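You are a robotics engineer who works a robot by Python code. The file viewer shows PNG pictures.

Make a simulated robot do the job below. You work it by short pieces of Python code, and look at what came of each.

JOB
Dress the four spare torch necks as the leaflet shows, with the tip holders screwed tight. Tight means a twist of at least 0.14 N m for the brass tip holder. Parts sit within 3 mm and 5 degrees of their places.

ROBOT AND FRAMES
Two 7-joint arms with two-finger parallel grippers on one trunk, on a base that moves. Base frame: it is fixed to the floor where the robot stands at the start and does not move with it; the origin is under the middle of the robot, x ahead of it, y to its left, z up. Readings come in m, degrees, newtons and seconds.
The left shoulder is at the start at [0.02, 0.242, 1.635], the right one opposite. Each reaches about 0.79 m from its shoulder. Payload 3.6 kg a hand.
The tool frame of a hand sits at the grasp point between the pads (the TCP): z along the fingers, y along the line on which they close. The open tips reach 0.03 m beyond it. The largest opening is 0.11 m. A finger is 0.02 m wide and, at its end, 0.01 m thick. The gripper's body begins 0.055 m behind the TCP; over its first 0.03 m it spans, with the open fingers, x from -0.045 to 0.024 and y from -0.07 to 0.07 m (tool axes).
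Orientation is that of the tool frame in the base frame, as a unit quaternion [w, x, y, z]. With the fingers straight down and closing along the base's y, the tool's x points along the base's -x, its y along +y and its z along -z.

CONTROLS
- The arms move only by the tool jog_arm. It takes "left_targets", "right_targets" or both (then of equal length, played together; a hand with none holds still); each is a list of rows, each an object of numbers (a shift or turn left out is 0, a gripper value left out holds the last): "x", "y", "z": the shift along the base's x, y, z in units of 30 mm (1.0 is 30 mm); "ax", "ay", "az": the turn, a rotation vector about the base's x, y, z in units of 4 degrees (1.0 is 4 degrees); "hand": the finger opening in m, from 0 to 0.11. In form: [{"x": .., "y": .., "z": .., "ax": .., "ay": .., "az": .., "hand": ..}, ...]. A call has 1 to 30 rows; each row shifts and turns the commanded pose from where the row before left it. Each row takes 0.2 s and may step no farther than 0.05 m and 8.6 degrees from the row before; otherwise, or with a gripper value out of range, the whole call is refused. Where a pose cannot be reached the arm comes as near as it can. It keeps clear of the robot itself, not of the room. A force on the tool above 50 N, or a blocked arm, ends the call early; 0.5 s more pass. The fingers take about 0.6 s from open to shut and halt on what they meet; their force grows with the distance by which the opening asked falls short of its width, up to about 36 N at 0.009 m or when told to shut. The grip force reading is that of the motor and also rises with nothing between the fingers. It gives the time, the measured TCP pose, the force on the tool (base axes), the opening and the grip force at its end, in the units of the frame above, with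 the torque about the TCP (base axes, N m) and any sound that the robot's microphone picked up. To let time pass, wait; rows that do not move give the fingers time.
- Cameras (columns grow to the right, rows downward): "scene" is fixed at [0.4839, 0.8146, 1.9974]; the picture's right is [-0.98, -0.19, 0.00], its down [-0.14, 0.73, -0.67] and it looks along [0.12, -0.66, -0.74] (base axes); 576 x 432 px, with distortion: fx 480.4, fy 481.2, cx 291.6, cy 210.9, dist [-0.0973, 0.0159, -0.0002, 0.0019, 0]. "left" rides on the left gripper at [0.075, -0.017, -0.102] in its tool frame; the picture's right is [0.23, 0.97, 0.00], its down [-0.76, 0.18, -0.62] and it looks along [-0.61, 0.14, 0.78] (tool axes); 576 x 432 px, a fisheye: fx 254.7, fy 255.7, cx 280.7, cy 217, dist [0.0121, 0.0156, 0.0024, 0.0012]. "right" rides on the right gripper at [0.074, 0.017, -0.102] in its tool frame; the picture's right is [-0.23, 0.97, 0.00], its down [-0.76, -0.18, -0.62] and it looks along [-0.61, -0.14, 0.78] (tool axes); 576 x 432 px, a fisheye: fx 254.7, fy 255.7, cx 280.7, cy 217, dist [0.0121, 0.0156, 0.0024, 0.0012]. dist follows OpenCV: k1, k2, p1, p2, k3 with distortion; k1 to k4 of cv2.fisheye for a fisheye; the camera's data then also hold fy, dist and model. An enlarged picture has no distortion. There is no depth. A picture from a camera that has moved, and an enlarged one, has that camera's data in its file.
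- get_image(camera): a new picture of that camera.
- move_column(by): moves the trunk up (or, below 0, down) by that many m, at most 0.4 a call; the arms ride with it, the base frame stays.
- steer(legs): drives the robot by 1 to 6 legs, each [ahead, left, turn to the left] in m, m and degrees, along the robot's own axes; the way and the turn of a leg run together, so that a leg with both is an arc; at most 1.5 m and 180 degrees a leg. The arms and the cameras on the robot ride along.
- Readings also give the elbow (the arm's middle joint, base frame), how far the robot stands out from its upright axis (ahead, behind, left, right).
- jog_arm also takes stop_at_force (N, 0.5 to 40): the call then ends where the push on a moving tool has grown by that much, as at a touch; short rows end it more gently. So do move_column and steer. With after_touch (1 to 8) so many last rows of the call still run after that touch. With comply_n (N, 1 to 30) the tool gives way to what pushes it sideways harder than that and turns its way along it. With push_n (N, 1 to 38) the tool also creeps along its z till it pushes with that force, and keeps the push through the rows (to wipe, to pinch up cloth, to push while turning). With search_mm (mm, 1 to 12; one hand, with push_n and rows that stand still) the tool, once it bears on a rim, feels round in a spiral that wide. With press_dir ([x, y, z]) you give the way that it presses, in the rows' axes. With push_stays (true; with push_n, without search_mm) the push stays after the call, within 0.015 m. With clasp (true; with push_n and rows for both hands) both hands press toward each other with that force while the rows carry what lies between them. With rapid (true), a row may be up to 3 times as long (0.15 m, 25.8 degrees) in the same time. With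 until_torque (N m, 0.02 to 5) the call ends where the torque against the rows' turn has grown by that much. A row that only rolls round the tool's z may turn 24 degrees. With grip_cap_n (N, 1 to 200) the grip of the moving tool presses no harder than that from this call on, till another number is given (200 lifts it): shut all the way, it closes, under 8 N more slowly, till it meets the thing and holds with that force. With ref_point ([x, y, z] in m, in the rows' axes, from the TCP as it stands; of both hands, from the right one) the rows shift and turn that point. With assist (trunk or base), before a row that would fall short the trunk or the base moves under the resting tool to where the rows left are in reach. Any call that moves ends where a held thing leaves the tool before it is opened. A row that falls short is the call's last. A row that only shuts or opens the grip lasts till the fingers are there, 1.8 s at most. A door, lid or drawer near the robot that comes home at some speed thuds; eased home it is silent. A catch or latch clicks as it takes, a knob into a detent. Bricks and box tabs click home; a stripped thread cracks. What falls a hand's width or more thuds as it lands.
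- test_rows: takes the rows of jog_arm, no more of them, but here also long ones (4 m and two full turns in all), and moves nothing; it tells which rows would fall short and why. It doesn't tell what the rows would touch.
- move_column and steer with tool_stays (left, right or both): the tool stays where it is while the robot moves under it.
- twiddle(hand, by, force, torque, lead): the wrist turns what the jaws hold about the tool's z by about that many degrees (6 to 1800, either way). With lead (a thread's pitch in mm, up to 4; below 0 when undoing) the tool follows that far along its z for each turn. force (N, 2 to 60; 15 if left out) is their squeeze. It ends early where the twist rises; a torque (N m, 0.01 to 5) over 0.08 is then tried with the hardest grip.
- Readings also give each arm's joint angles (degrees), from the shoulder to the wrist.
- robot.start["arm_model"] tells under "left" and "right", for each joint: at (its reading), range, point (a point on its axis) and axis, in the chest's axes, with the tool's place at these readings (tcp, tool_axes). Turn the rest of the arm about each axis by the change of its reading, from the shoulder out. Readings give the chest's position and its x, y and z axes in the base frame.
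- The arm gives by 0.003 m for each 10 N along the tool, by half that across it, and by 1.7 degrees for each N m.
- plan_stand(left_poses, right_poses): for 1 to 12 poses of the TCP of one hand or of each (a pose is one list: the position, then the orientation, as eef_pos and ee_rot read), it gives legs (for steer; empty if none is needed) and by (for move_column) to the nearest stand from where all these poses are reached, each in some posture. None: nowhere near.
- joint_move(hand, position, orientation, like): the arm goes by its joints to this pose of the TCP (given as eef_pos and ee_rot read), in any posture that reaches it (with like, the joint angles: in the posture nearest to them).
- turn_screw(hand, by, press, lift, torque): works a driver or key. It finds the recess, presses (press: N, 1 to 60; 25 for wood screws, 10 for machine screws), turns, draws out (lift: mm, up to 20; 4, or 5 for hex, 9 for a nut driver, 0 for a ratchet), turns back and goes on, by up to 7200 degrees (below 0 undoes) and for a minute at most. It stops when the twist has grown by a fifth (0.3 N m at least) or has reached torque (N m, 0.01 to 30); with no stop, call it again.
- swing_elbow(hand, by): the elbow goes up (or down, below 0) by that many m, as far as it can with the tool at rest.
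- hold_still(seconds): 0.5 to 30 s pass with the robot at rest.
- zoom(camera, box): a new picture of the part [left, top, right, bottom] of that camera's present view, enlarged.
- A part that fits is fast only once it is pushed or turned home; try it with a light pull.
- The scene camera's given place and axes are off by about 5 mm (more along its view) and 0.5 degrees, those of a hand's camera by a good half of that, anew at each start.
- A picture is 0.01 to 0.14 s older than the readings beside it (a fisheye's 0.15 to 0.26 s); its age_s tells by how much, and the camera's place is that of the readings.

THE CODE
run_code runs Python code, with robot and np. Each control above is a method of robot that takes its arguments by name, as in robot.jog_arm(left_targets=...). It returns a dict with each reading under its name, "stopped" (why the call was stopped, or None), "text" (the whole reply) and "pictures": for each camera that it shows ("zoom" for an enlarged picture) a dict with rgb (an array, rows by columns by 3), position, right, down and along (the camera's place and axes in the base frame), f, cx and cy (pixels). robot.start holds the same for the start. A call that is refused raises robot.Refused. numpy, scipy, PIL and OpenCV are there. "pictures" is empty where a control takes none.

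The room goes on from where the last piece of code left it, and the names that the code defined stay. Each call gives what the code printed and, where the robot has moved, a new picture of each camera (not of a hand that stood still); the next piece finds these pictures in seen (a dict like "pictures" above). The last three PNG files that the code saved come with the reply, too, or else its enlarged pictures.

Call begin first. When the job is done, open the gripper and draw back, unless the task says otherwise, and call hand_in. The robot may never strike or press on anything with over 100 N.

Request:
begin()

```text
The code runs in /workdir/runs/start0.
clock: 0.0
left_eef_pos: [0.3998, 0.0976, 1.2097]
left_ee_rot: [0.0, 0.0, 1.0, 0.0]
left_contact_force: [0.2, 0.4, 0.9]
left_ft_torque: [0.01, 0.03, 0.0]
left_grip_width: 0.1102
left_grasp_force: 0.1
left_joint angles: [16.3, -6.6, -19.5, 88.8, 49.9, -135.2, 70.9]
left_elbow: [0.1357, 0.1968, 1.3457]
right_eef_pos: [0.324, -0.2543, 1.1801]
right_ee_rot: [0.0, -0.001, 1.0, 0.0]
right_contact_force: [-0.4, -0.5, 0.2]
right_ft_torque: [0.0, -0.03, 0.02]
right_grip_width: 0.1099
right_grasp_force: 0.0
right_joint angles: [-1.3, 12.9, -8.5, 107.2, 60.3, -130.5, 59.4]
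right_elbow: [0.0417, -0.305, 1.3288]
trunk travel left (down, up): [-0.748, 0.015]
robot x, y, heading: [0.0018, 0.0009, 0.1]
stands out: [0.455, 0.27, 0.301, 0.367]
chest position: [0.0008, 0.001, 1.6352]
chest axes: [[1.0, 0.0, 0.0001], [0.0, 1.0, 0.0001], [-0.0001, -0.0001, 1.0]]
at 0 s; pictures: scene, right, left
```

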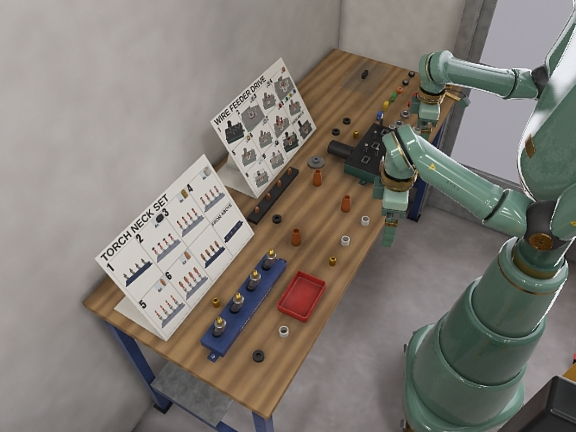

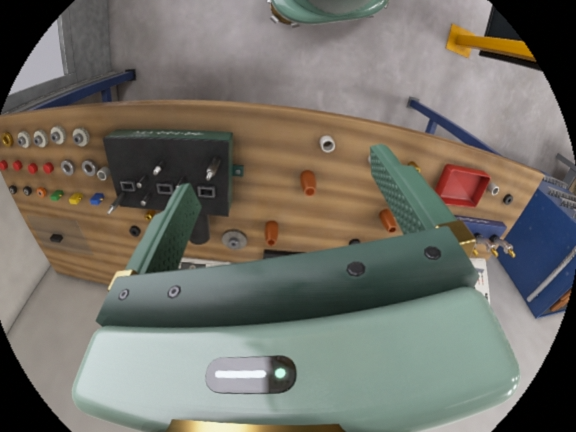

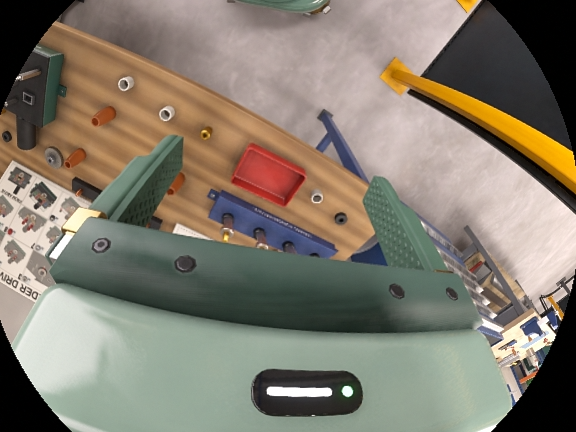

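```python
import numpy as np, cv2
from PIL import Image
print(robot.start.keys())
print(robot.start['arm_model'])
z=robot.zoom(camera='scene',box=[90,150,270,345])
print(z['text'])
Image.fromarray(z['pictures']['zoom']['rgb']).save('a.png')
z=robot.zoom(camera='scene',box=[190,230,350,375])
Image.fromarray(z['pictures']['zoom']['rgb']).save('b.png')
z=robot.zoom(camera='scene',box=[235,140,400,270])
Image.fromarray(z['pictures']['zoom']['rgb']).save('c.png')
print({k:v for k,v in z['pictures']['zoom'].items() if k!='rgb'}, z['pictures']['zoom']['rgb'].shape)
print({k:v for k,v in robot.start['pictures']['left'].items() if k!='rgb'})
```

```text
dict_keys(['stopped', 'text', 'clock', 'left_eef_pos', 'left_ee_rot', 'left_contact_force', 'left_ft_torque', 'left_grip_width', 'left_grasp_force', 'left_joint angles', 'left_elbow', 'right_eef_pos', 'right_ee_rot', 'right_contact_force', 'right_ft_torque', 'right_grip_width', 'right_grasp_force', 'right_joint angles', 'right_elbow', 'trunk travel left (down, up)', 'robot x, y, heading', 'stands out', 'chest position', 'chest axes', 'pictures', 'arm_model'])
{'left': {'at': [16.33, -6.59, -19.53, 88.77, 49.92, -135.18, 70.9], 'range': [[-66.0, 170.0], [-23.0, 147.0], [-147.0, 147.0], [2.0, 144.0], [-164.0, 164.0], [-164.0, 164.0], [-172.0, 172.0]], 'point': [[0.0196, 0.1738, 0.0002], [0.0196, 0.2418, 0.0002], [0.0457, 0.2311, -0.089], [0.1328, 0.1963, -0.2884], [0.2233, 0.1623, -0.2904], [0.3994, 0.0968, -0.2353], [0.3994, 0.0968, -0.2903]], 'axis': [[0.0, -1.0, 0.0001], [0.9596, 0.0, 0.2814], [-0.2795, 0.1149, 0.9532], [-0.3513, -0.9362, 0.0098], [-0.8994, 0.3345, -0.2815], [-0.8181, -0.2834, 0.5004], [0.0003, 0.0, 1.0]], 'slides': [False, False, False, False, False, False, False], 'tcp': [0.3994, 0.0968, -0.4253], 'tool_axes':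 [[-1.0, -0.0001, 0.0003], [0.0, 1.0, 0.0], [-0.0003, 0.0, -1.0]]}, 'right': {'at': [-1.25, 12.94, -8.48, 107.22, 60.3, -130.47, 59.4], 'range': [[-66.0, 170.0], [-23.0, 147.0], [-147.0, 147.0], [2.0, 144.0], [-164.0, 164.0], [-164.0, 164.0], [-172.0, 172.0]], 'point': [[0.0196, -0.1735, 0.0003], [0.0196, -0.2416, 0.0003], [0.0176, -0.2625, -0.0909], [0.0418, -0.3073, -0.3053], [0.1373, -0.2935, -0.3111], [0.3234, -0.2537, -0.2648], [0.3234, -0.2537, -0.3198]], 'axis': [[0.0, -1.0, 0.0001], [-0.9998, 0.0, 0.0216], [-0.0211, -0.224, -0.9744], [0.1522, -0.9639, 0.2183], [0.9501, 0.2035, 0.2365], [0.7454, -0.4407, -0.5002], [-0.0001, 0.0, -1.0]], 'slides': [False, False, False, False, False, False, False], 'tcp': [0.3234, -0.2537, -0.4548], 'tool_axes': [[-1.0, 0.0, 0.0001], [0.0, 1.0, 0.0], [-0.0001, 0.0, -1.0]]}}
2.18 times; it has an f, cx and cy of its own
{'position': array([0.4839, 0.8146, 1.9974]), 'right': array([-0.9825, -0.186 ,  0.    ]), 'down': array([-0.1379,  0.7284, -0.6711]), 'along': array([ 0.1248, -0.6594, -0.7413]), 'f': 1601.0, 'cx': 201.0, 'cy': 237.3, 'age_s': 0.094} (435, 576, 3)
{'position': array([0.3254, 0.0788, 1.3102]), 'right': array([-2.268e-01,  9.739e-01, -7.000e-04]), 'down': array([0.7625, 0.1779, 0.6221]), 'along': array([ 0.606 ,  0.1405, -0.7829]), 'f': 254.7, 'cx': 280.7, 'cy': 217.0, 'fy': 255.7, 'dist': array([0.0121, 0.0156, 0.0024, 0.0012]), 'model': 'fisheye', 'age_s': 0.234}
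at 0 s; pictures: a.png, b.png, c.png
```

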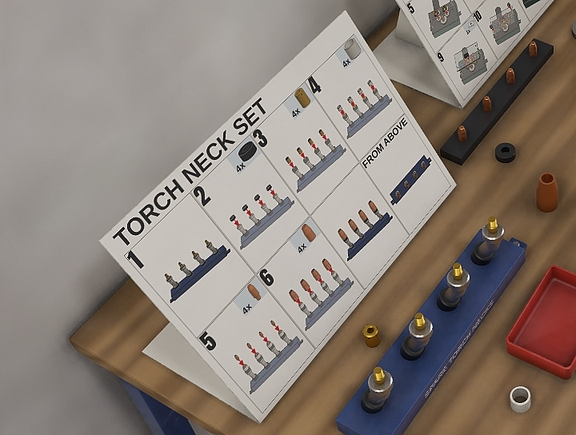

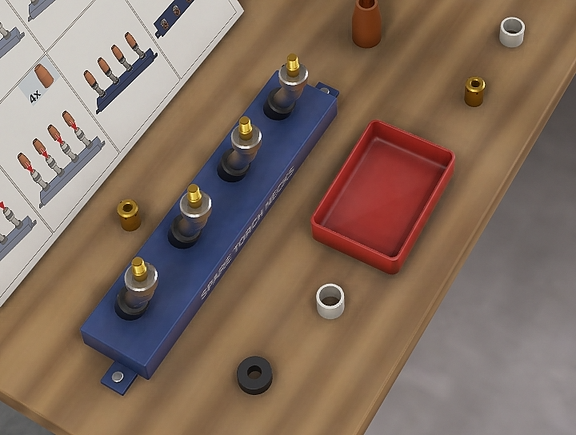

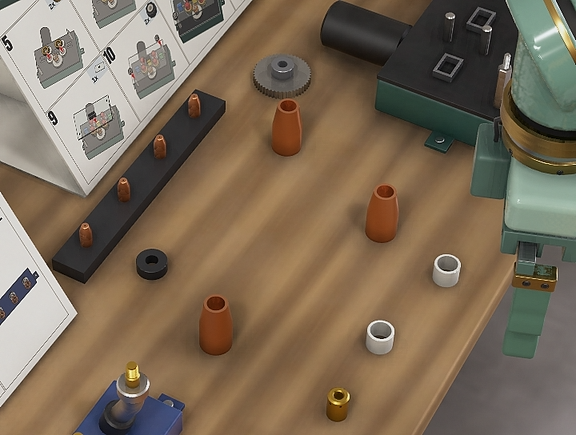

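```python
def zm(cam,box,name=None):
    z=robot.zoom(camera=cam,box=[float(b) for b in box])['pictures']['zoom']
    if name: Image.fromarray(z['rgb']).save(name)
    return z
zm('scene',[100,200,196,296],'a.png')
zm('scene',[160,160,256,256],'b.png')
zm('scene',[135,240,231,336],'c.png')
```

```text
at 0 s; pictures: a.png, b.png, c.png
```

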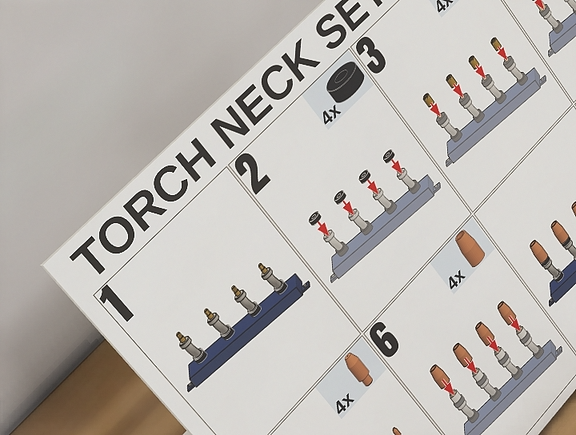

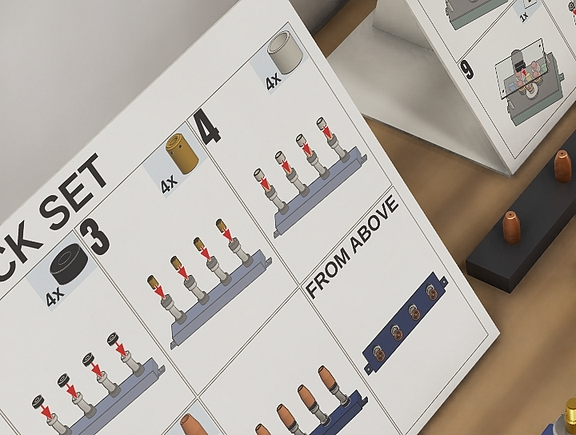

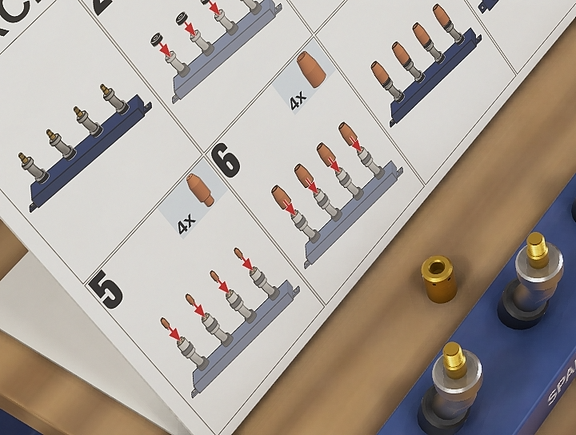

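```python
zm('scene',[310,50,450,190],'a.png')
zm('right',[0,100,200,270],'b.png')
zm('right',[190,100,400,270],'c.png')
```

```text
at 0 s; pictures: a.png, b.png, c.png
```

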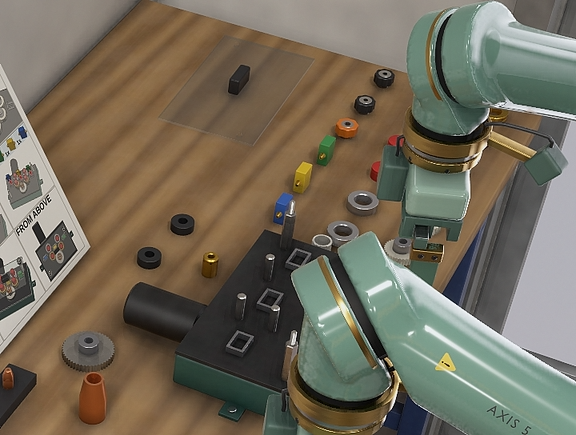

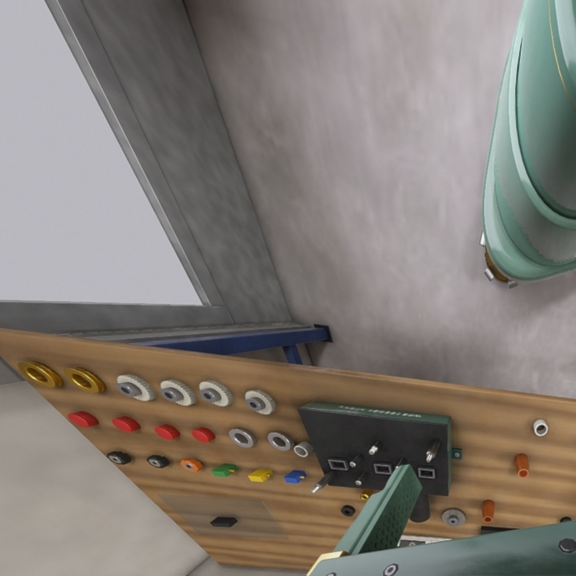

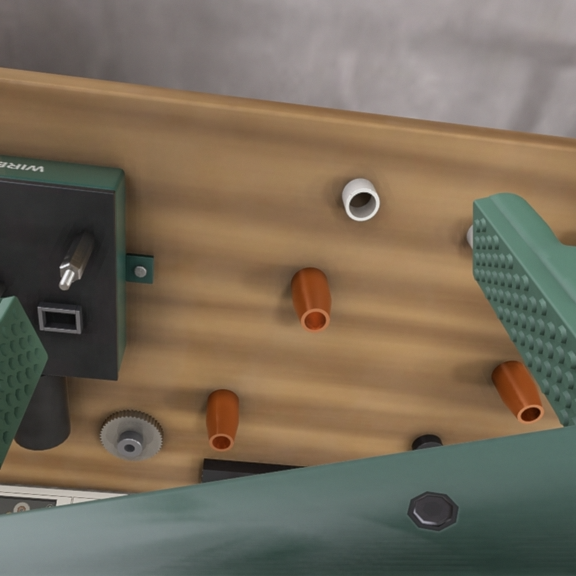

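```python
from scipy.spatial.transform import Rotation as Rot
from scipy.optimize import least_squares
np.set_printoptions(precision=4,suppress=True,linewidth=150)
def camR(p): 
    M=np.array([p['right'],p['down'],p['along']],float).T
    u,s,vt=np.linalg.svd(M); return u@vt
def Kmat(p): return np.array([[p['f'],0,p['cx']],[0,p.get('fy',p['f']),p['cy']],[0,0,1.]])
def ray(p,uv):
    pts=np.array(uv,float).reshape(-1,1,2)
    if p.get('model')=='fisheye':
        n=cv2.fisheye.undistortPoints(pts,Kmat(p),np.array(p['dist'],float))
    elif p.get('dist') is not None:
        n=cv2.undistortPoints(pts,Kmat(p),np.array(p['dist'],float))
    else:
        n=cv2.undistortPoints(pts,Kmat(p),None)
    n=n.reshape(-1,2); d=np.c_[n,np.ones(len(n))]@camR(p).T
    d/=np.linalg.norm(d,axis=1)[:,None]
    return d[0] if np.ndim(uv)==1 else d
def proj(p,X):
    X=np.array(X,float); c=(X.reshape(-1,3)-p['position'])@camR(p)
    if p.get('model')=='fisheye':
        uv,_=cv2.fisheye.projectPoints(c.reshape(-1,1,3),np.zeros(3),np.zeros(3),Kmat(p),np.array(p['dist'],float))
    else:
        uv,_=cv2.projectPoints(c,np.zeros(3),np.zeros(3),Kmat(p),np.array(p['dist'],float) if p.get('dist') is not None else None)
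    uv=uv.reshape(-1,2)
    return uv[0] if X.ndim==1 else uv
def onz(p,uv,z):
    d=ray(p,uv); t=(z-p['position'][2])/d[...,2]
    return p['position']+d*np.asarray(t)[...,None]
def tri(obs):
    A=np.zeros((3,3));b=np.zeros(3)
    for p,uv in obs:
        d=ray(p,uv);M=np.eye(3)-np.outer(d,d);A+=M;b+=M@p['position']
    X=np.linalg.solve(A,b)
    res=[np.linalg.norm(np.cross(X-p['position'],ray(p,uv))) for p,uv in obs]
    return X,np.array(res)
P0=robot.start['pictures']
print(P0['scene'].keys())
print(tri([(P0['scene'],(365,219)),(P0['left'],(125,83)),(P0['right'],(327,144))]))
print(tri([(P0['scene'],(284,329)),(P0['left'],(317,198)),(P0['right'],(494,190))]))
print(tri([(P0['scene'],(258,355)),(P0['left'],(341,218)),(P0['right'],(508,199))]))
print(tri([(P0['scene'],(316,160)),(P0['left'],(51,157)),(P0['right'],(234,241))]))
```

```text
dict_keys(['position', 'right', 'down', 'along', 'f', 'cx', 'cy', 'fy', 'dist', 'model', 'age_s', 'rgb'])
(array([ 0.4349, -0.1981,  0.862 ]), array([0.0085, 0.006 , 0.0027]))
(array([0.6127, 0.2209, 0.8591]), array([0.006 , 0.0069, 0.001 ]))
(array([0.6634, 0.3002, 0.8473]), array([0.0073, 0.0084, 0.0013]))
(array([ 0.6286, -0.4451,  0.8557]), array([0.0101, 0.0062, 0.0072]))
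at 0 s; pictures: none, as the robot has not moved
```

```python
from PIL import ImageDraw
def topdown(p,x0,x1,y0,y1,z,s=800):
    # image: up=+x, left=+y
    H=int((x1-x0)*s);W=int((y1-y0)*s)
    xs=x1-(np.arange(H)+.5)/s; ys=y1-(np.arange(W)+.5)/s
    G=np.stack([np.repeat(xs,W),np.tile(ys,H),np.full(H*W,z)],1)
    uv=proj(p,G).reshape(H,W,2).astype(np.float32)
    im=cv2.remap(p['rgb'],uv[...,0],uv[...,1],cv2.INTER_CUBIC)
    return im
im=topdown(P0['scene'],-0.1,1.2,-1.2,0.6,0.845,600)
I=Image.fromarray(im);d=ImageDraw.Draw(I)
for x in np.arange(-0.1,1.21,0.1):
    r=(1.2-x)*600; d.line([(0,r),(20,r)],fill='yellow'); d.text((22,r-5),'%.1f'%x,fill='yellow')
for y in np.arange(-1.2,0.61,0.1):
    c=(0.6-y)*600; d.line([(c,0),(c,20)],fill='yellow'); d.text((c-8,22),'%.1f'%y,fill='yellow')
I.save('a.png')
S=P0['scene']
for n,uv in dict(c1=(268,417),c2=(83,301),c3=(336,48),edge=(381,228),neck1=(218,330),neck4=(268,263)).items(): print(n,onz(S,uv,0.845))
```

```text
c1 [0.6111 0.4445 0.845 ]
c2 [1.1936 0.236  0.845 ]
c3 [ 0.6651 -1.272   0.845 ]
edge [ 0.3884 -0.1916  0.845 ]
neck1 [0.7913 0.2457 0.845 ]
neck4 [0.7079 0.006  0.845 ]
at 0 s; pictures: a.png
```

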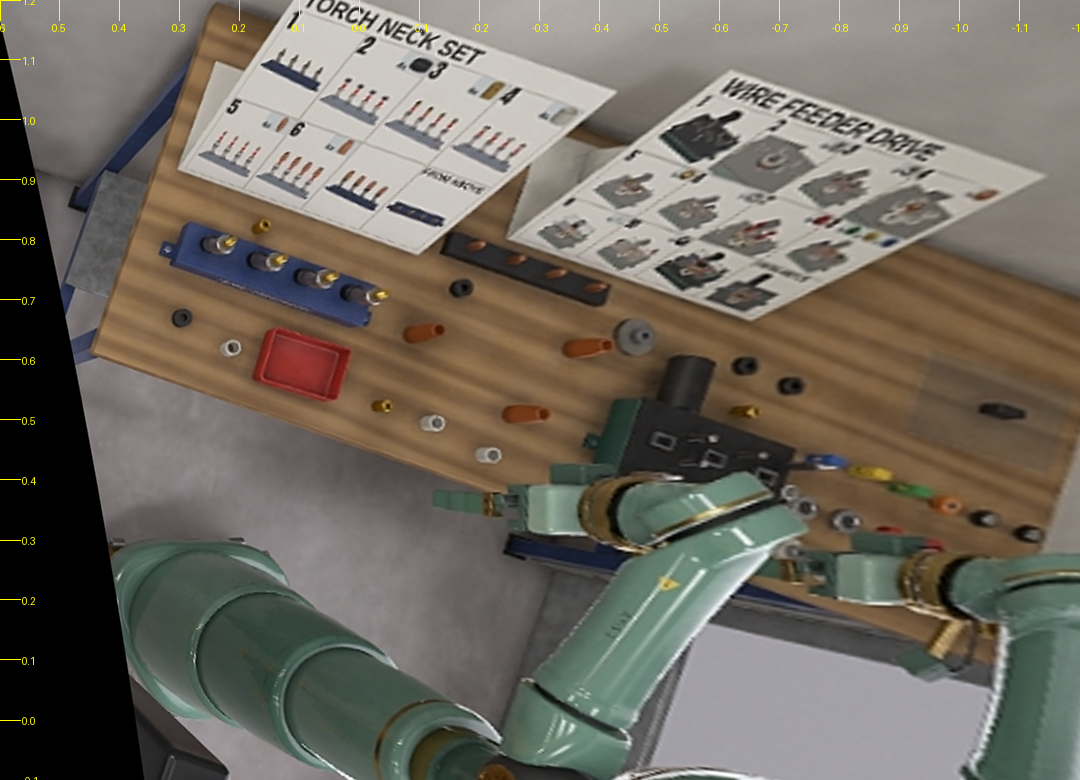

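```python
import time
L=P0['left'];R_=P0['right']
print('cart foot',onz(L,(398,76),0),onz(R_,(460,40),0))
print('cart foot2',onz(L,(466,3),0))
print('leg',onz(L,(325,116),0),onz(R_,(413,102),0),onz(R_,(131,74),0))
print('base front',onz(L,(280,12),0.1),onz(R_,(330,22),0.1))
ST=dict(robot.start)
def upd(r):
    for k,v in r.items():
        if k not in('pictures',): ST[k]=v
    return r
def q2R(q): return Rot.from_quat([q[1],q[2],q[3],q[0]]).as_matrix()
def R2q(R):
    q=Rot.from_matrix(R).as_quat(); return [float(q[3]),float(q[0]),float(q[1]),float(q[2])]
def pose(h): return np.array(ST[h+'_eef_pos'],float),q2R(ST[h+'_ee_rot'])
def rows_to(p0,R0,p1,R1,step=0.04,astep=7,hand=None,nmin=1):
    dp=np.array(p1)-p0; rv=np.degrees(Rot.from_matrix(R1@R0.T).as_rotvec())
    n=max(nmin,int(np.ceil(np.linalg.norm(dp)/step)),int(np.ceil(np.linalg.norm(rv)/astep)))
    row=dict(x=dp[0]/n/0.03,y=dp[1]/n/0.03,z=dp[2]/n/0.03,ax=rv[0]/n/4,ay=rv[1]/n/4,az=rv[2]/n/4)
    row={k:float(v) for k,v in row.items()}
    if hand is not None: row['hand']=float(hand)
    return [dict(row) for _ in range(n)]
def jog(h,rows,**kw):
    r=None
    for i in range(0,len(rows),30):
        r=upd(robot.jog_arm(**{h+'_targets':rows[i:i+30]},**kw))
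        if r['stopped']: print('STOPPED:',r['stopped']); break
    return r
def status(h):
    print(h,'p',np.array(ST[h+'_eef_pos']),'F',ST[h+'_contact_force'],'T',ST[h+'_ft_torque'],'w',ST[h+'_grip_width'],'gf',ST[h+'_grasp_force'],'j',ST[h+'_joint angles'])
Rdown=np.diag([-1.,1,-1])
def Rz(a): return Rot.from_euler('z',a,degrees=True).as_matrix()
def Ry(a): return Rot.from_euler('y',a,degrees=True).as_matrix()
def Rx(a): return Rot.from_euler('x',a,degrees=True).as_matrix()
TH=-19.4
def tq(p,R): return [float(v) for v in p]+R2q(R)
for pts in ([(0.78,0.26,0.95),(0.70,0.03,0.95),(0.82,0.16,0.86),(0.66,0.3,0.86)],):
    r=robot.plan_stand(left_poses=[tq(p,Rz(TH)@Rdown) for p in pts]); print(r['text'])
r=robot.plan_stand(right_poses=[tq(p,Rz(TH)@Rdown) for p in [(0.59,-0.64,0.86),(0.555,-0.72,0.86),(0.38,-0.71,0.86),(0.65,-0.1,0.86)]]); print(r['text'])
```

```text
cart foot [0.3    0.6937 0.    ] [0.3152 0.7014 0.    ]
cart foot2 [-0.2412  0.9247  0.    ]
leg [0.6311 0.3873 0.    ] [0.6419 0.3951 0.    ] [ 0.1413 -1.0136  0.    ]
base front [0.1854 0.0423 0.1   ] [ 0.1938 -0.0117  0.1   ]
legs: [[0.15, 0.0, 0.0], [0.0, 0.0, -15.0]]
by: -0.6
legs: [[0.225, -0.075, 0.0]]
by: -0.5
at 0 s; pictures: scene
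```

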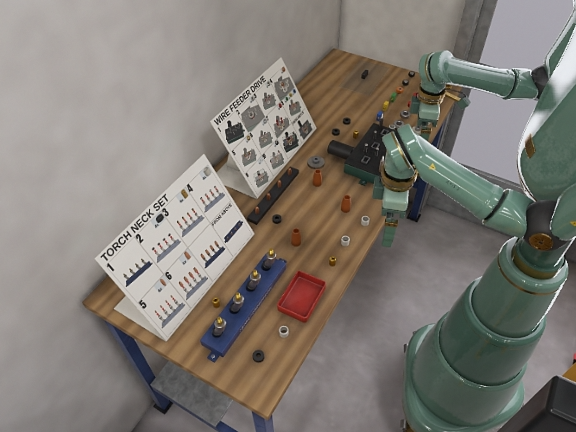

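```python
r=upd(robot.steer(legs=[[0,0,-19.4]]))
print(r['text'])
r=upd(robot.move_column(by=-0.2,tool_stays='both'))
print(r['text'])
```

```text
clock: 1.6
left_eef_pos: [0.41, -0.0419, 1.2094]
left_ee_rot: [0.0, 0.169, 0.986, 0.0]
left_contact_force: [-1.1, 0.7, -0.8]
left_ft_torque: [-0.01, 0.02, 0.0]
left_grip_width: 0.1102
left_grasp_force: 0.1
left_joint angles: [16.3, -6.6, -19.5, 88.8, 49.9, -135.2, 70.9]
left_elbow: [0.1899, 0.1445, 1.3461]
right_eef_pos: [0.2223, -0.347, 1.1791]
right_ee_rot: [0.0, 0.169, 0.986, -0.001]
right_contact_force: [-0.7, 0.7, 0.3]
right_ft_torque: [0.0, 0.0, 0.0]
right_grip_width: 0.1099
right_grasp_force: 0.0
right_joint angles: [-1.3, 12.9, -8.5, 107.2, 60.3, -130.5, 59.4]
right_elbow: [-0.0632, -0.3053, 1.3308]
trunk travel left (down, up): [-0.748, 0.015]
robot x, y, heading: [-0.0015, 0.0015, -19.4]
stands out: [0.455, 0.299, 0.301, 0.367]
chest position: [0.0012, 0.0014, 1.6352]
chest axes: [[0.9433, -0.3319, -0.0001], [0.3319, 0.9433, -0.0003], [0.0002, 0.0003, 1.0]]
clock: 2.5
left_eef_pos: [0.4094, -0.0415, 1.2095]
left_ee_rot: [0.0, 0.168, 0.986, 0.0]
left_contact_force: [0.2, 0.9, 0.1]
left_ft_torque: [-0.01, -0.02, 0.01]
left_grip_width: 0.1102
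left_grasp_force: 0.0
left_joint angles: [16.4, -7.1, -19.1, 89.3, 50.3, -136.5, 71.4]
left_elbow: [0.19, 0.14, 1.3436]
left hand out of reach, approached as far as the arm can: row 1
right_eef_pos: [0.2223, -0.3474, 1.1792]
right_ee_rot: [0.0, 0.168, 0.986, -0.001]
right_contact_force: [-0.3, 1.3, -0.8]
right_ft_torque: [-0.01, -0.01, -0.02]
right_grip_width: 0.1099
right_grasp_force: 0.1
right_joint angles: [-1.2, 12.6, -8.0, 107.9, 61.1, -132.1, 60.1]
right_elbow: [-0.0625, -0.3, 1.3247]
trunk travel left (down, up): [-0.744, 0.019]
robot x, y, heading: [-0.0015, 0.0015, -19.3]
stands out: [0.455, 0.299, 0.301, 0.365]
chest position: [0.0003, -0.0003, 1.631]
chest axes: [[0.9436, -0.3311, -0.0001], [0.3311, 0.9436, 0.0002], [0.0, -0.0002, 1.0]]
at 2 s; pictures: scene, right, left
```

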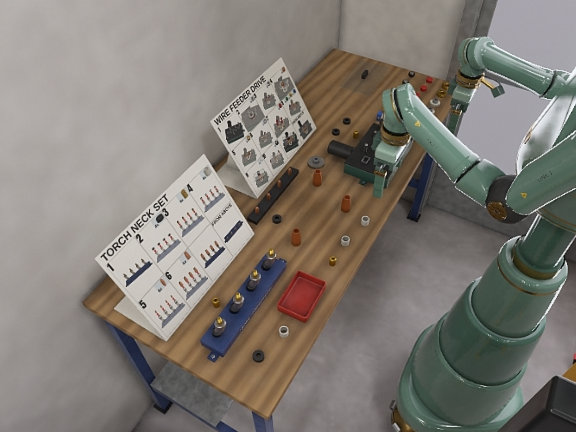

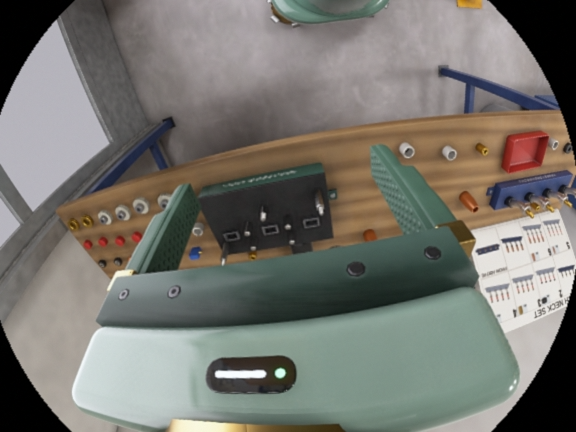

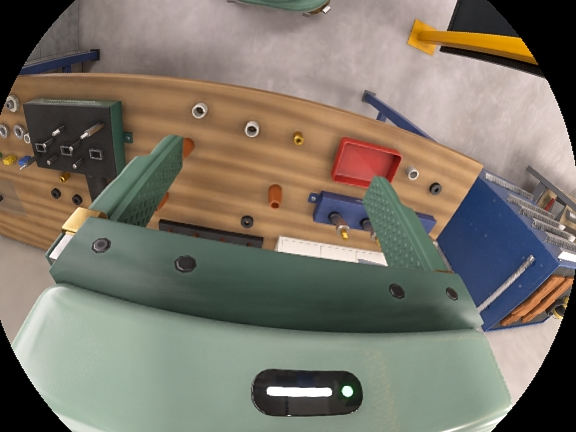

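```python
AM=robot.start['arm_model']
def fk(h,q,full=False):
    m=AM[h]; R=np.eye(3); t=np.zeros(3); pts=[]
    for i in range(7):
        a=np.array(m['axis'][i]);a=a/np.linalg.norm(a);p=np.array(m['point'][i])
        pts.append(R@p+t)
        Ri=Rot.from_rotvec(a*np.radians(q[i]-m['at'][i])).as_matrix()
        t=t+R@(p-Ri@p); R=R@Ri
    T=np.array(m['tool_axes']).T
    if full: return R@np.array(m['tcp'])+t,R@T,pts
    return R@np.array(m['tcp'])+t,R@T
def chest(): return np.array(ST['chest position']),np.array(ST['chest axes']).T
for h in('left','right'):
    c,C=chest();p,R=fk(h,ST[h+'_joint angles']);print(c+C@p,pose(h)[0])
A_=np.array([np.cos(np.radians(TH)),np.sin(np.radians(TH)),0]);L_=np.array([-A_[1],A_[0],0]);Z_=np.array([0,0,1.])
def W(a,l,z): return a*A_+l*L_+z*Z_
def TB(p): p=np.array(p); return np.array([p@A_,p@L_,p[2]])
for n,uv in dict(ring1=(258,357),ring2=(277,219),ring3=(336,132),ring4=(347,121),h1=(216,304),h2=(332,263),h3=(356,135),w1=(284,333),w2=(345,242),w3=(365,222),w4=(391,128),n1=(296,243),n2=(346,208),n3=(317,182),tipA=(259,210),tipD=(291,173),neck1=(218,332),neck4=(268,265),c1=(268,417),c2=(83,301),leafL=(165,339),leafR=(254,233)).items(): print(n,TB(onz(S,uv,0.85)))
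print(TB([0.3,0.69,0]),TB([-0.24,0.92,0]))
def goto(h,p,R=None,hand=None,step=0.04,astep=7,nmin=1,**kw):
    p0,R0=pose(h)
    if R is None: R=R0
    r=jog(h,rows_to(p0,R0,p,R,step,astep,hand,nmin),**kw)
    p1,R1=pose(h)
    e=np.linalg.norm(p1-p);ea=np.degrees(np.linalg.norm(Rot.from_matrix(R@R1.T).as_rotvec()))
    if (e>0.003 or ea>1.5) and not r['stopped']: print('goto err %.4f %.2f'%(e,ea),[l for l in r['text'].split('\n') if 'reach' in l or 'row' in l])
    return r
def test(h,p,R):
    p0,R0=pose(h)
    return robot.test_rows(**{h+'_targets':rows_to(p0,R0,p,R,0.1,15)})['text']
print(test('left',W(0.5,0.3,1.3),Rz(TH)@Ry(-40)@Rdown))
print(test('right',W(0.45,-0.3,1.3),Rz(TH)@Ry(-40)@Rdown))
```

```text
[ 0.4093 -0.0419  1.21  ] [ 0.4094 -0.0415  1.2095]
[ 0.2211 -0.347   1.1802] [ 0.2223 -0.3474  1.1792]
ring1 [0.5298 0.5071 0.85  ]
ring2 [0.7298 0.0838 0.85  ]
ring3 [ 0.7638 -0.4029  0.85  ]
ring4 [ 0.7572 -0.4857  0.85  ]
h1 [0.714  0.4343 0.85  ]
h2 [0.501  0.1494 0.85  ]
h3 [ 0.6905 -0.425   0.85  ]
w1 [0.5072 0.4153 0.85  ]
w2 [0.5023 0.0594 0.85  ]
w3 [ 0.4827 -0.0449  0.85  ]
w4 [ 0.5921 -0.5324  0.85  ]
n1 [0.6296 0.1375 0.85  ]
n2 [ 0.5609 -0.0688  0.85  ]
n3 [ 0.6988 -0.1276  0.85  ]
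tipA [0.8001 0.0801 0.85  ]
tipD [ 0.7978 -0.1216  0.85  ]
neck1 [0.6592 0.5013 0.85  ]
neck4 [0.6598 0.2499 0.85  ]
c1 [0.4277 0.6236 0.85  ]
c2 [1.0437 0.6204 0.85  ]
leafL [0.7676 0.5898 0.85  ]
leafR [0.7615 0.1688 0.85  ]
[0.0538 0.7505 0.    ] [-0.532  0.788  0.   ]
every row is in reach
every row is in reach
at 2 s; pictures: scene
```

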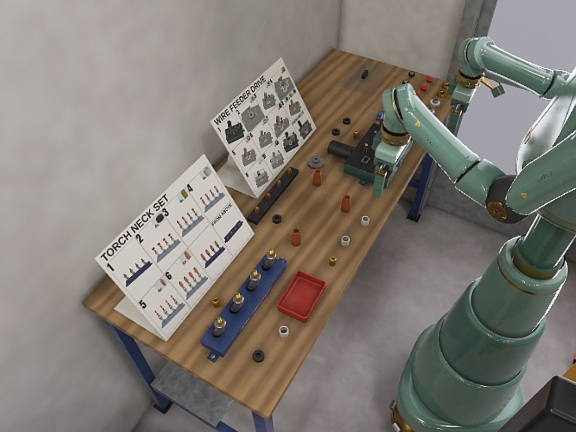

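```python
def RT(pitch=0,yaw=0,roll=0): return Rz(TH+yaw)@Ry(-pitch)@Rdown@Rz(roll)
goto('left',W(0.5,0.3,1.4),RT(45))
goto('right',W(0.45,-0.3,1.4),RT(45))
r=upd(robot.move_column(by=-0.25))
print(r['text'])
```

```text
clock: 10.1
left_eef_pos: [0.5712, 0.1167, 1.1507]
left_ee_rot: [0.376, 0.158, 0.911, -0.065]
left_contact_force: [0.6, 0.1, -0.8]
left_ft_torque: [-0.03, -0.01, 0.0]
left_grip_width: 0.1102
left_grasp_force: 0.0
left_joint angles: [18.9, 27.6, -7.0, 119.5, 53.5, -104.6, 51.5]
left_elbow: [0.2555, 0.3139, 1.1236]
right_eef_pos: [0.3238, -0.4327, 1.1511]
right_ee_rot: [0.379, 0.154, 0.91, -0.064]
right_contact_force: [0.3, 0.2, 0.2]
right_ft_torque: [0.0, 0.02, -0.03]
right_grip_width: 0.1099
right_grasp_force: 0.1
right_joint angles: [10.0, 32.4, -4.8, 130.5, 55.7, -105.9, 57.2]
right_elbow: [-0.0425, -0.416, 1.1222]
trunk travel left (down, up): [-0.494, 0.269]
robot x, y, heading: [-0.0015, 0.0015, -19.3]
stands out: [0.529, 0.299, 0.453, 0.479]
chest position: [0.0101, -0.0039, 1.3804]
chest axes: [[0.9432, -0.331, -0.0299], [0.3311, 0.9436, -0.0001], [0.0282, -0.0098, 0.9996]]
at 10 s; pictures: scene, right, left
```

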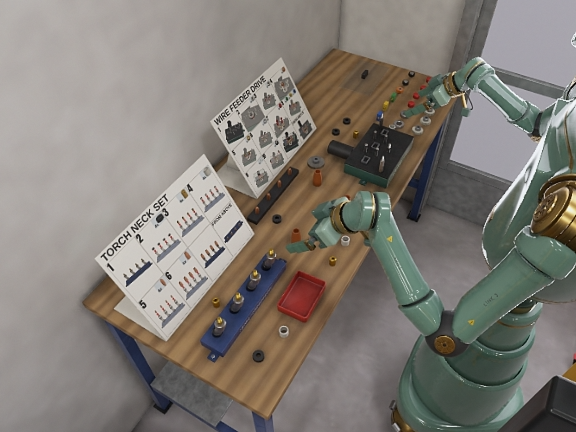

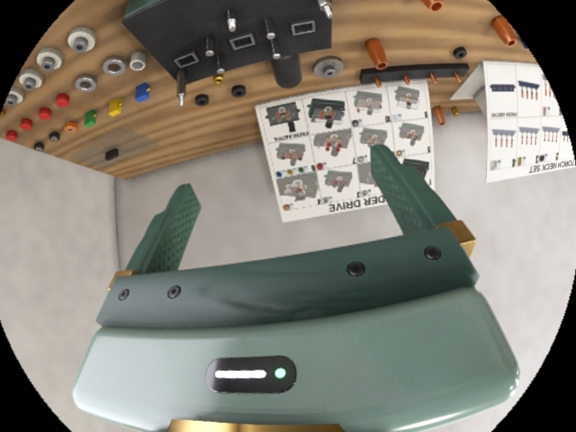

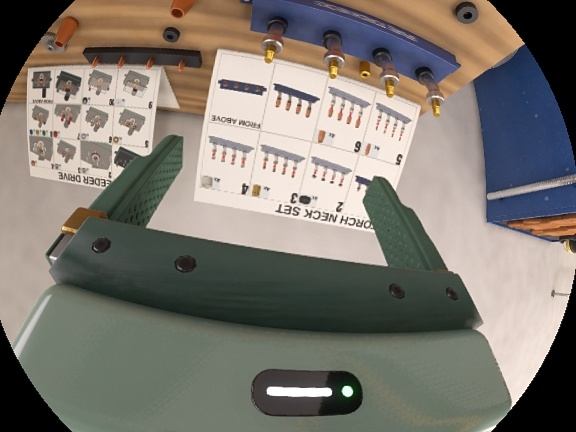

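```python
def zr(cam,box,name=None,scale=1):
    z=zm(cam,box)
    if name:
        I=Image.fromarray(z['rgb']).rotate(180)
        if scale!=1: I=I.resize((int(I.width*scale),int(I.height*scale)),Image.BICUBIC)
        I.save(name)
    return z
P1=dict(seen)
zr('right',[390,50,510,170],'a.png',1.5)
zr('left',[195,60,335,200],'b.png',1.5)
zr('left',[290,70,430,210],'c.png',1.5)
```

```text
at 10 s; pictures: a.png, b.png, c.png
```

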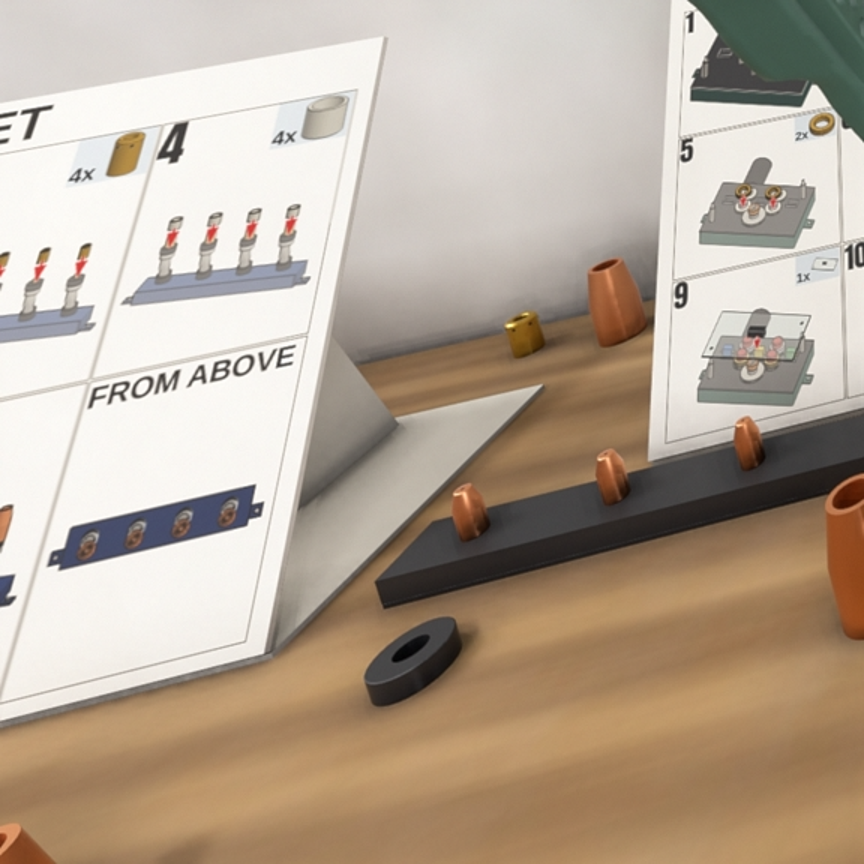

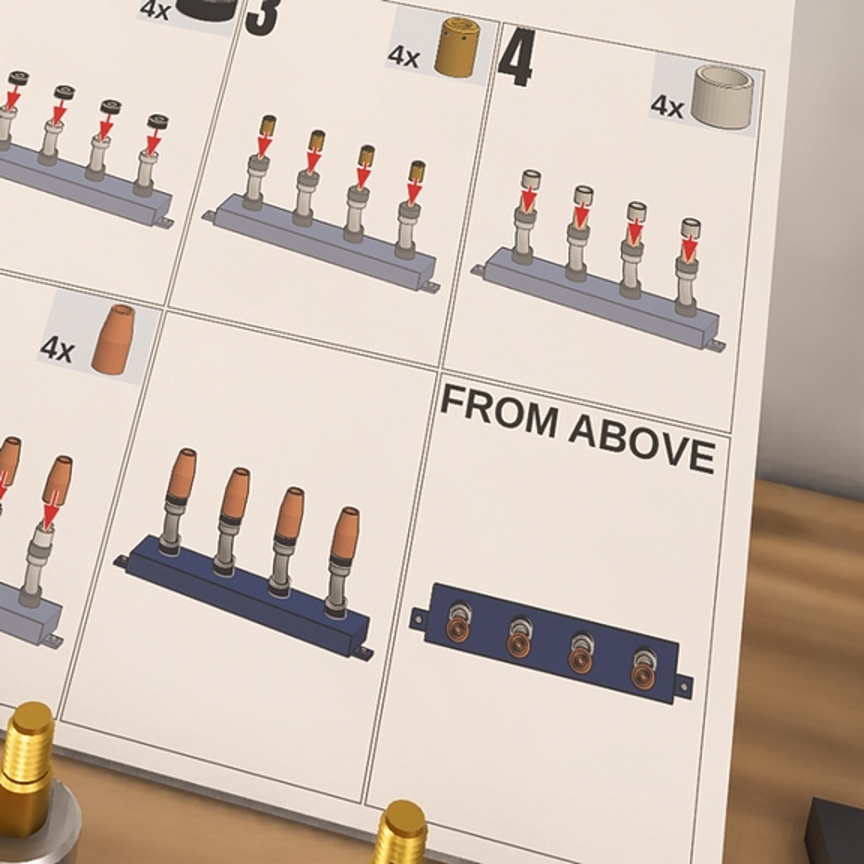

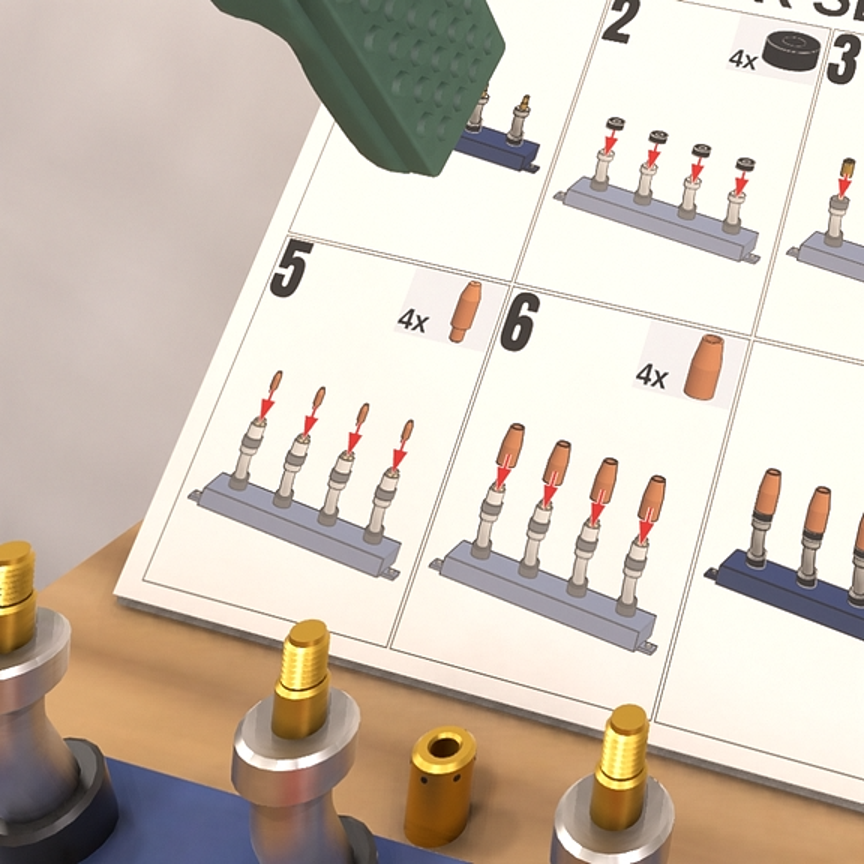

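```python
print('holder',TB(onz(P1['right'],(455,109),0.85)),'nozzle',TB(onz(P1['right'],(437,110),0.85)))
for n,a,b in [('T topR',(206,153),(195,201)),('T botR',(254,233),(218,50)),('T botL',(165,339),(421,106)),('W topL',(210,122),(142,183)),('W botL',(257,199),(158,64)),('W topR',(283,58),(29,176)),('W botR',(316,128),(27,70))]:
    X,e=tri([(S,a),(P1['left'],b)]);print(n,TB(X),e)
r=upd(robot.steer(legs=[[0.10,0.10,0]]))
print(r['text'])
```

```text
holder [1.0002 0.2201 0.85  ] nozzle [0.9966 0.149  0.85  ]
T topR [0.9096 0.1684 1.1042] [0.0061 0.0061]
T botR [0.7659 0.1645 0.8322] [0.0068 0.0068]
T botL [0.7615 0.5928 0.8404] [0.0107 0.0107]
W topL [ 1.0274 -0.0066  1.0615] [0.0028 0.0028]
W botL [0.8555 0.0106 0.8086] [0.0004 0.0004]
W topR [ 0.9864 -0.3919  1.1045] [0.0016 0.0016]
W botR [ 0.8486 -0.4081  0.8336] [0.0031 0.0031]
clock: 12.3
left_eef_pos: [0.6985, 0.1805, 1.1488]
left_ee_rot: [0.376, 0.159, 0.911, -0.065]
left_contact_force: [0.1, 0.5, -0.5]
left_ft_torque: [0.01, 0.0, 0.03]
left_grip_width: 0.1102
left_grasp_force: 0.0
left_joint angles: [18.8, 27.6, -7.0, 119.5, 53.5, -104.6, 51.5]
left_elbow: [0.3896, 0.3811, 1.1216]
right_eef_pos: [0.451, -0.3684, 1.1495]
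right_ee_rot: [0.379, 0.155, 0.91, -0.064]
right_contact_force: [-0.1, 0.2, -0.2]
right_ft_torque: [-0.01, 0.0, 0.02]
right_grip_width: 0.1099
right_grasp_force: 0.0
right_joint angles: [10.0, 32.3, -4.8, 130.6, 55.8, -106.1, 57.3]
right_elbow: [0.0873, -0.3525, 1.1176]
trunk travel left (down, up): [-0.494, 0.269]
robot x, y, heading: [0.1304, 0.0619, -19.6]
stands out: [0.529, 0.28, 0.452, 0.479]
chest position: [0.1392, 0.0614, 1.381]
chest axes: [[0.9427, -0.3323, -0.0298], [0.3325, 0.9431, 0.0003], [0.028, -0.0102, 0.9996]]
at 12 s; pictures: scene, right, left
```

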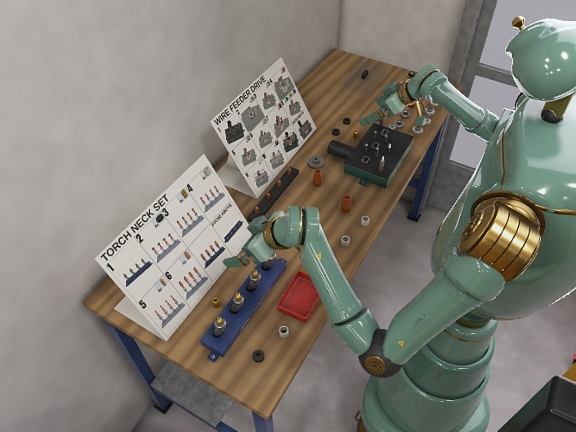

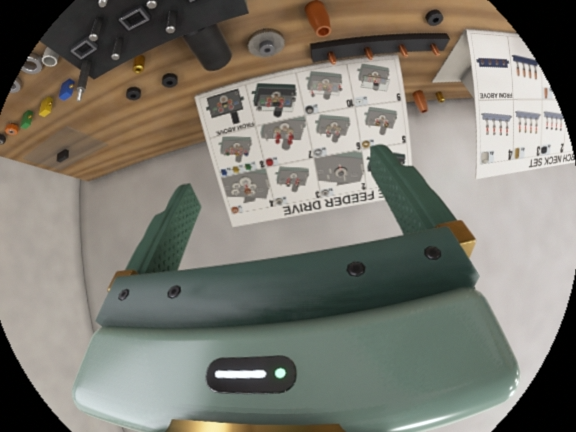

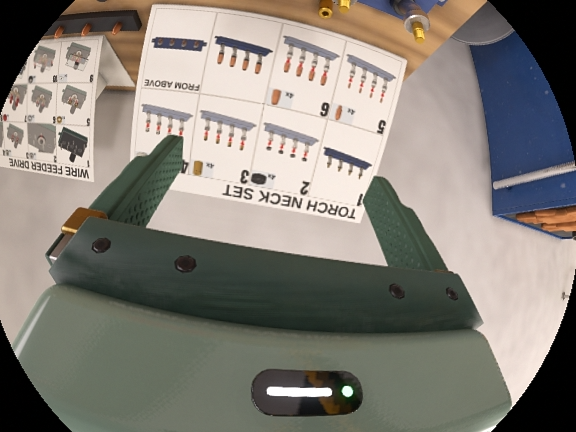

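```python
def snap(h):
    r=upd(robot.get_image(camera=h)); return r['pictures'][h]
def look(h,X,half,p=None,name=None,scale=1):
    if p is None: p=snap(h)
    u,v=proj(p,X); 
    u=min(max(u,half),576-half); v=min(max(v,half),432-half)
    z=zr(h,[u-half,v-half,u+half,v+half],name,scale)
    z['tool']=pose(h)
    return z
CAL={'left':[],'right':[]}
def calshot(h,X,half=70):
    upd(robot.hold_still(seconds=0.5))
    p=snap(h); p['tool']=pose(h); z=look(h,X,half,p)
    CAL[h].append((p,z))
XL=W(0.815,0.38,0.935)
poses=[((0.62,0.38,1.12),45,0,0),((0.62,0.38,1.12),50,0,45),((0.62,0.38,1.12),55,0,90),((0.62,0.38,1.12),50,0,-45),((0.62,0.38,1.12),55,0,-90),
((0.64,0.38,1.08),20,0,0),((0.64,0.46,1.08),30,-35,0),((0.64,0.28,1.08),30,35,0),((0.66,0.38,1.05),60,0,0),((0.60,0.38,1.05),10,0,0)]
for pp,pi,ya,ro in poses:
    t=test('left',W(*pp),RT(pi,ya,ro))
    if 'every row' not in t: print('skip',pp,pi,ya,ro,t); continue
    goto('left',W(*pp),RT(pi,ya,ro)); calshot('left',XL); status('left')
def sheet(ims,name,cols=4,size=300):
    n=len(ims);rows=(n+cols-1)//cols
    I=Image.new('RGB',(cols*size,rows*size))
    for i,im in enumerate(ims): I.paste(Image.fromarray(im).resize((size,size),Image.BICUBIC),((i%cols)*size,(i//cols)*size))
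    I.save(name)
sheet([z['rgb'][::-1,::-1] for p,z in CAL['left']],'a.png')
print({k:v for k,v in CAL['left'][-1][1].items() if k!='rgb'})
```

```text
left p [0.7121 0.1525 1.1221] F [0.5, -0.6, 0.1] T [-0.02, 0.03, -0.03] w 0.1102 gf 0.1 j [20.3, 24.1, -11.8, 113.3, 45.5, -98.3, 49.9]
left p [0.7126 0.1529 1.1178] F [0.3, -0.1, 0.6] T [-0.01, -0.01, 0.01] w 0.1102 gf 0.0 j [21.8, 38.5, -24.6, 114.8, 42.1, -83.7, 15.0]
left p [0.7095 0.1532 1.1206] F [0.3, -1.2, 0.7] T [0.0, 0.01, 0.0] w 0.1102 gf 0.0 j [27.0, 48.6, -38.2, 116.4, 33.7, -74.0, -17.3]
left p [0.7118 0.1526 1.1213] F [-0.4, -0.4, -0.3] T [-0.02, 0.0, -0.02] w 0.1102 gf 0.0 j [15.3, 4.9, 3.4, 115.0, 34.6, -94.1, 72.1]
left p [0.7109 0.1529 1.1193] F [-0.6, 0.6, -0.8] T [0.02, -0.04, 0.01] w 0.1102 gf 0.0 j [13.9, -7.7, 12.3, 116.0, 28.1, -86.5, 100.3]
left p [0.7297 0.1452 1.0812] F [0.4, 0.1, -0.9] T [-0.01, 0.01, -0.04] w 0.1102 gf 0.0 j [33.7, 14.7, -9.5, 91.1, 60.3, -125.1, 53.6]
goto err 0.0032 0.43 []
left p [0.7581 0.2224 1.0778] F [-0.2, -0.6, -0.1] T [0.01, -0.02, -0.04] w 0.1102 gf 0.2 j [30.5, 28.3, -0.9, 84.3, 79.5, -107.6, 1.1]
left p [0.6968 0.0515 1.0812] F [0.5, 0.4, -0.1] T [-0.02, -0.02, 0.0] w 0.1102 gf 0.1 j [31.6, -7.7, -13.7, 89.4, 20.2, -123.7, 85.5]
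left p [0.7484 0.1378 1.0496] F [-0.2, 0.0, -0.4] T [0.0, 0.0, 0.04] w 0.1102 gf 0.0 j [18.9, 33.2, -28.6, 98.9, 17.0, -54.7, 55.7]
left p [0.6916 0.1601 1.0505] F [1.2, -0.1, 0.3] T [-0.01, 0.01, 0.01] w 0.1102 gf 0.1 j [37.5, 32.7, -32.2, 91.8, 81.4, -120.0, 68.7]
{'position': array([0.6011, 0.1752, 1.1366]), 'right': array([ 0.1189,  0.9919, -0.0448]), 'down': array([ 0.6602, -0.0453,  0.7498]), 'along': array([ 0.7417, -0.1187, -0.6602]), 'f': 954.4, 'cx': 416.2, 'cy': 147.7, 'age_s': 0.212, 'tool': (array([0.6916, 0.1601, 1.0505]), array([[-0.926 ,  0.3385,  0.1673],
       [ 0.3328,  0.941 , -0.0615],
       [-0.1782, -0.0013, -0.984 ]]))}
at 39 s; pictures: scene, left, a.png
```

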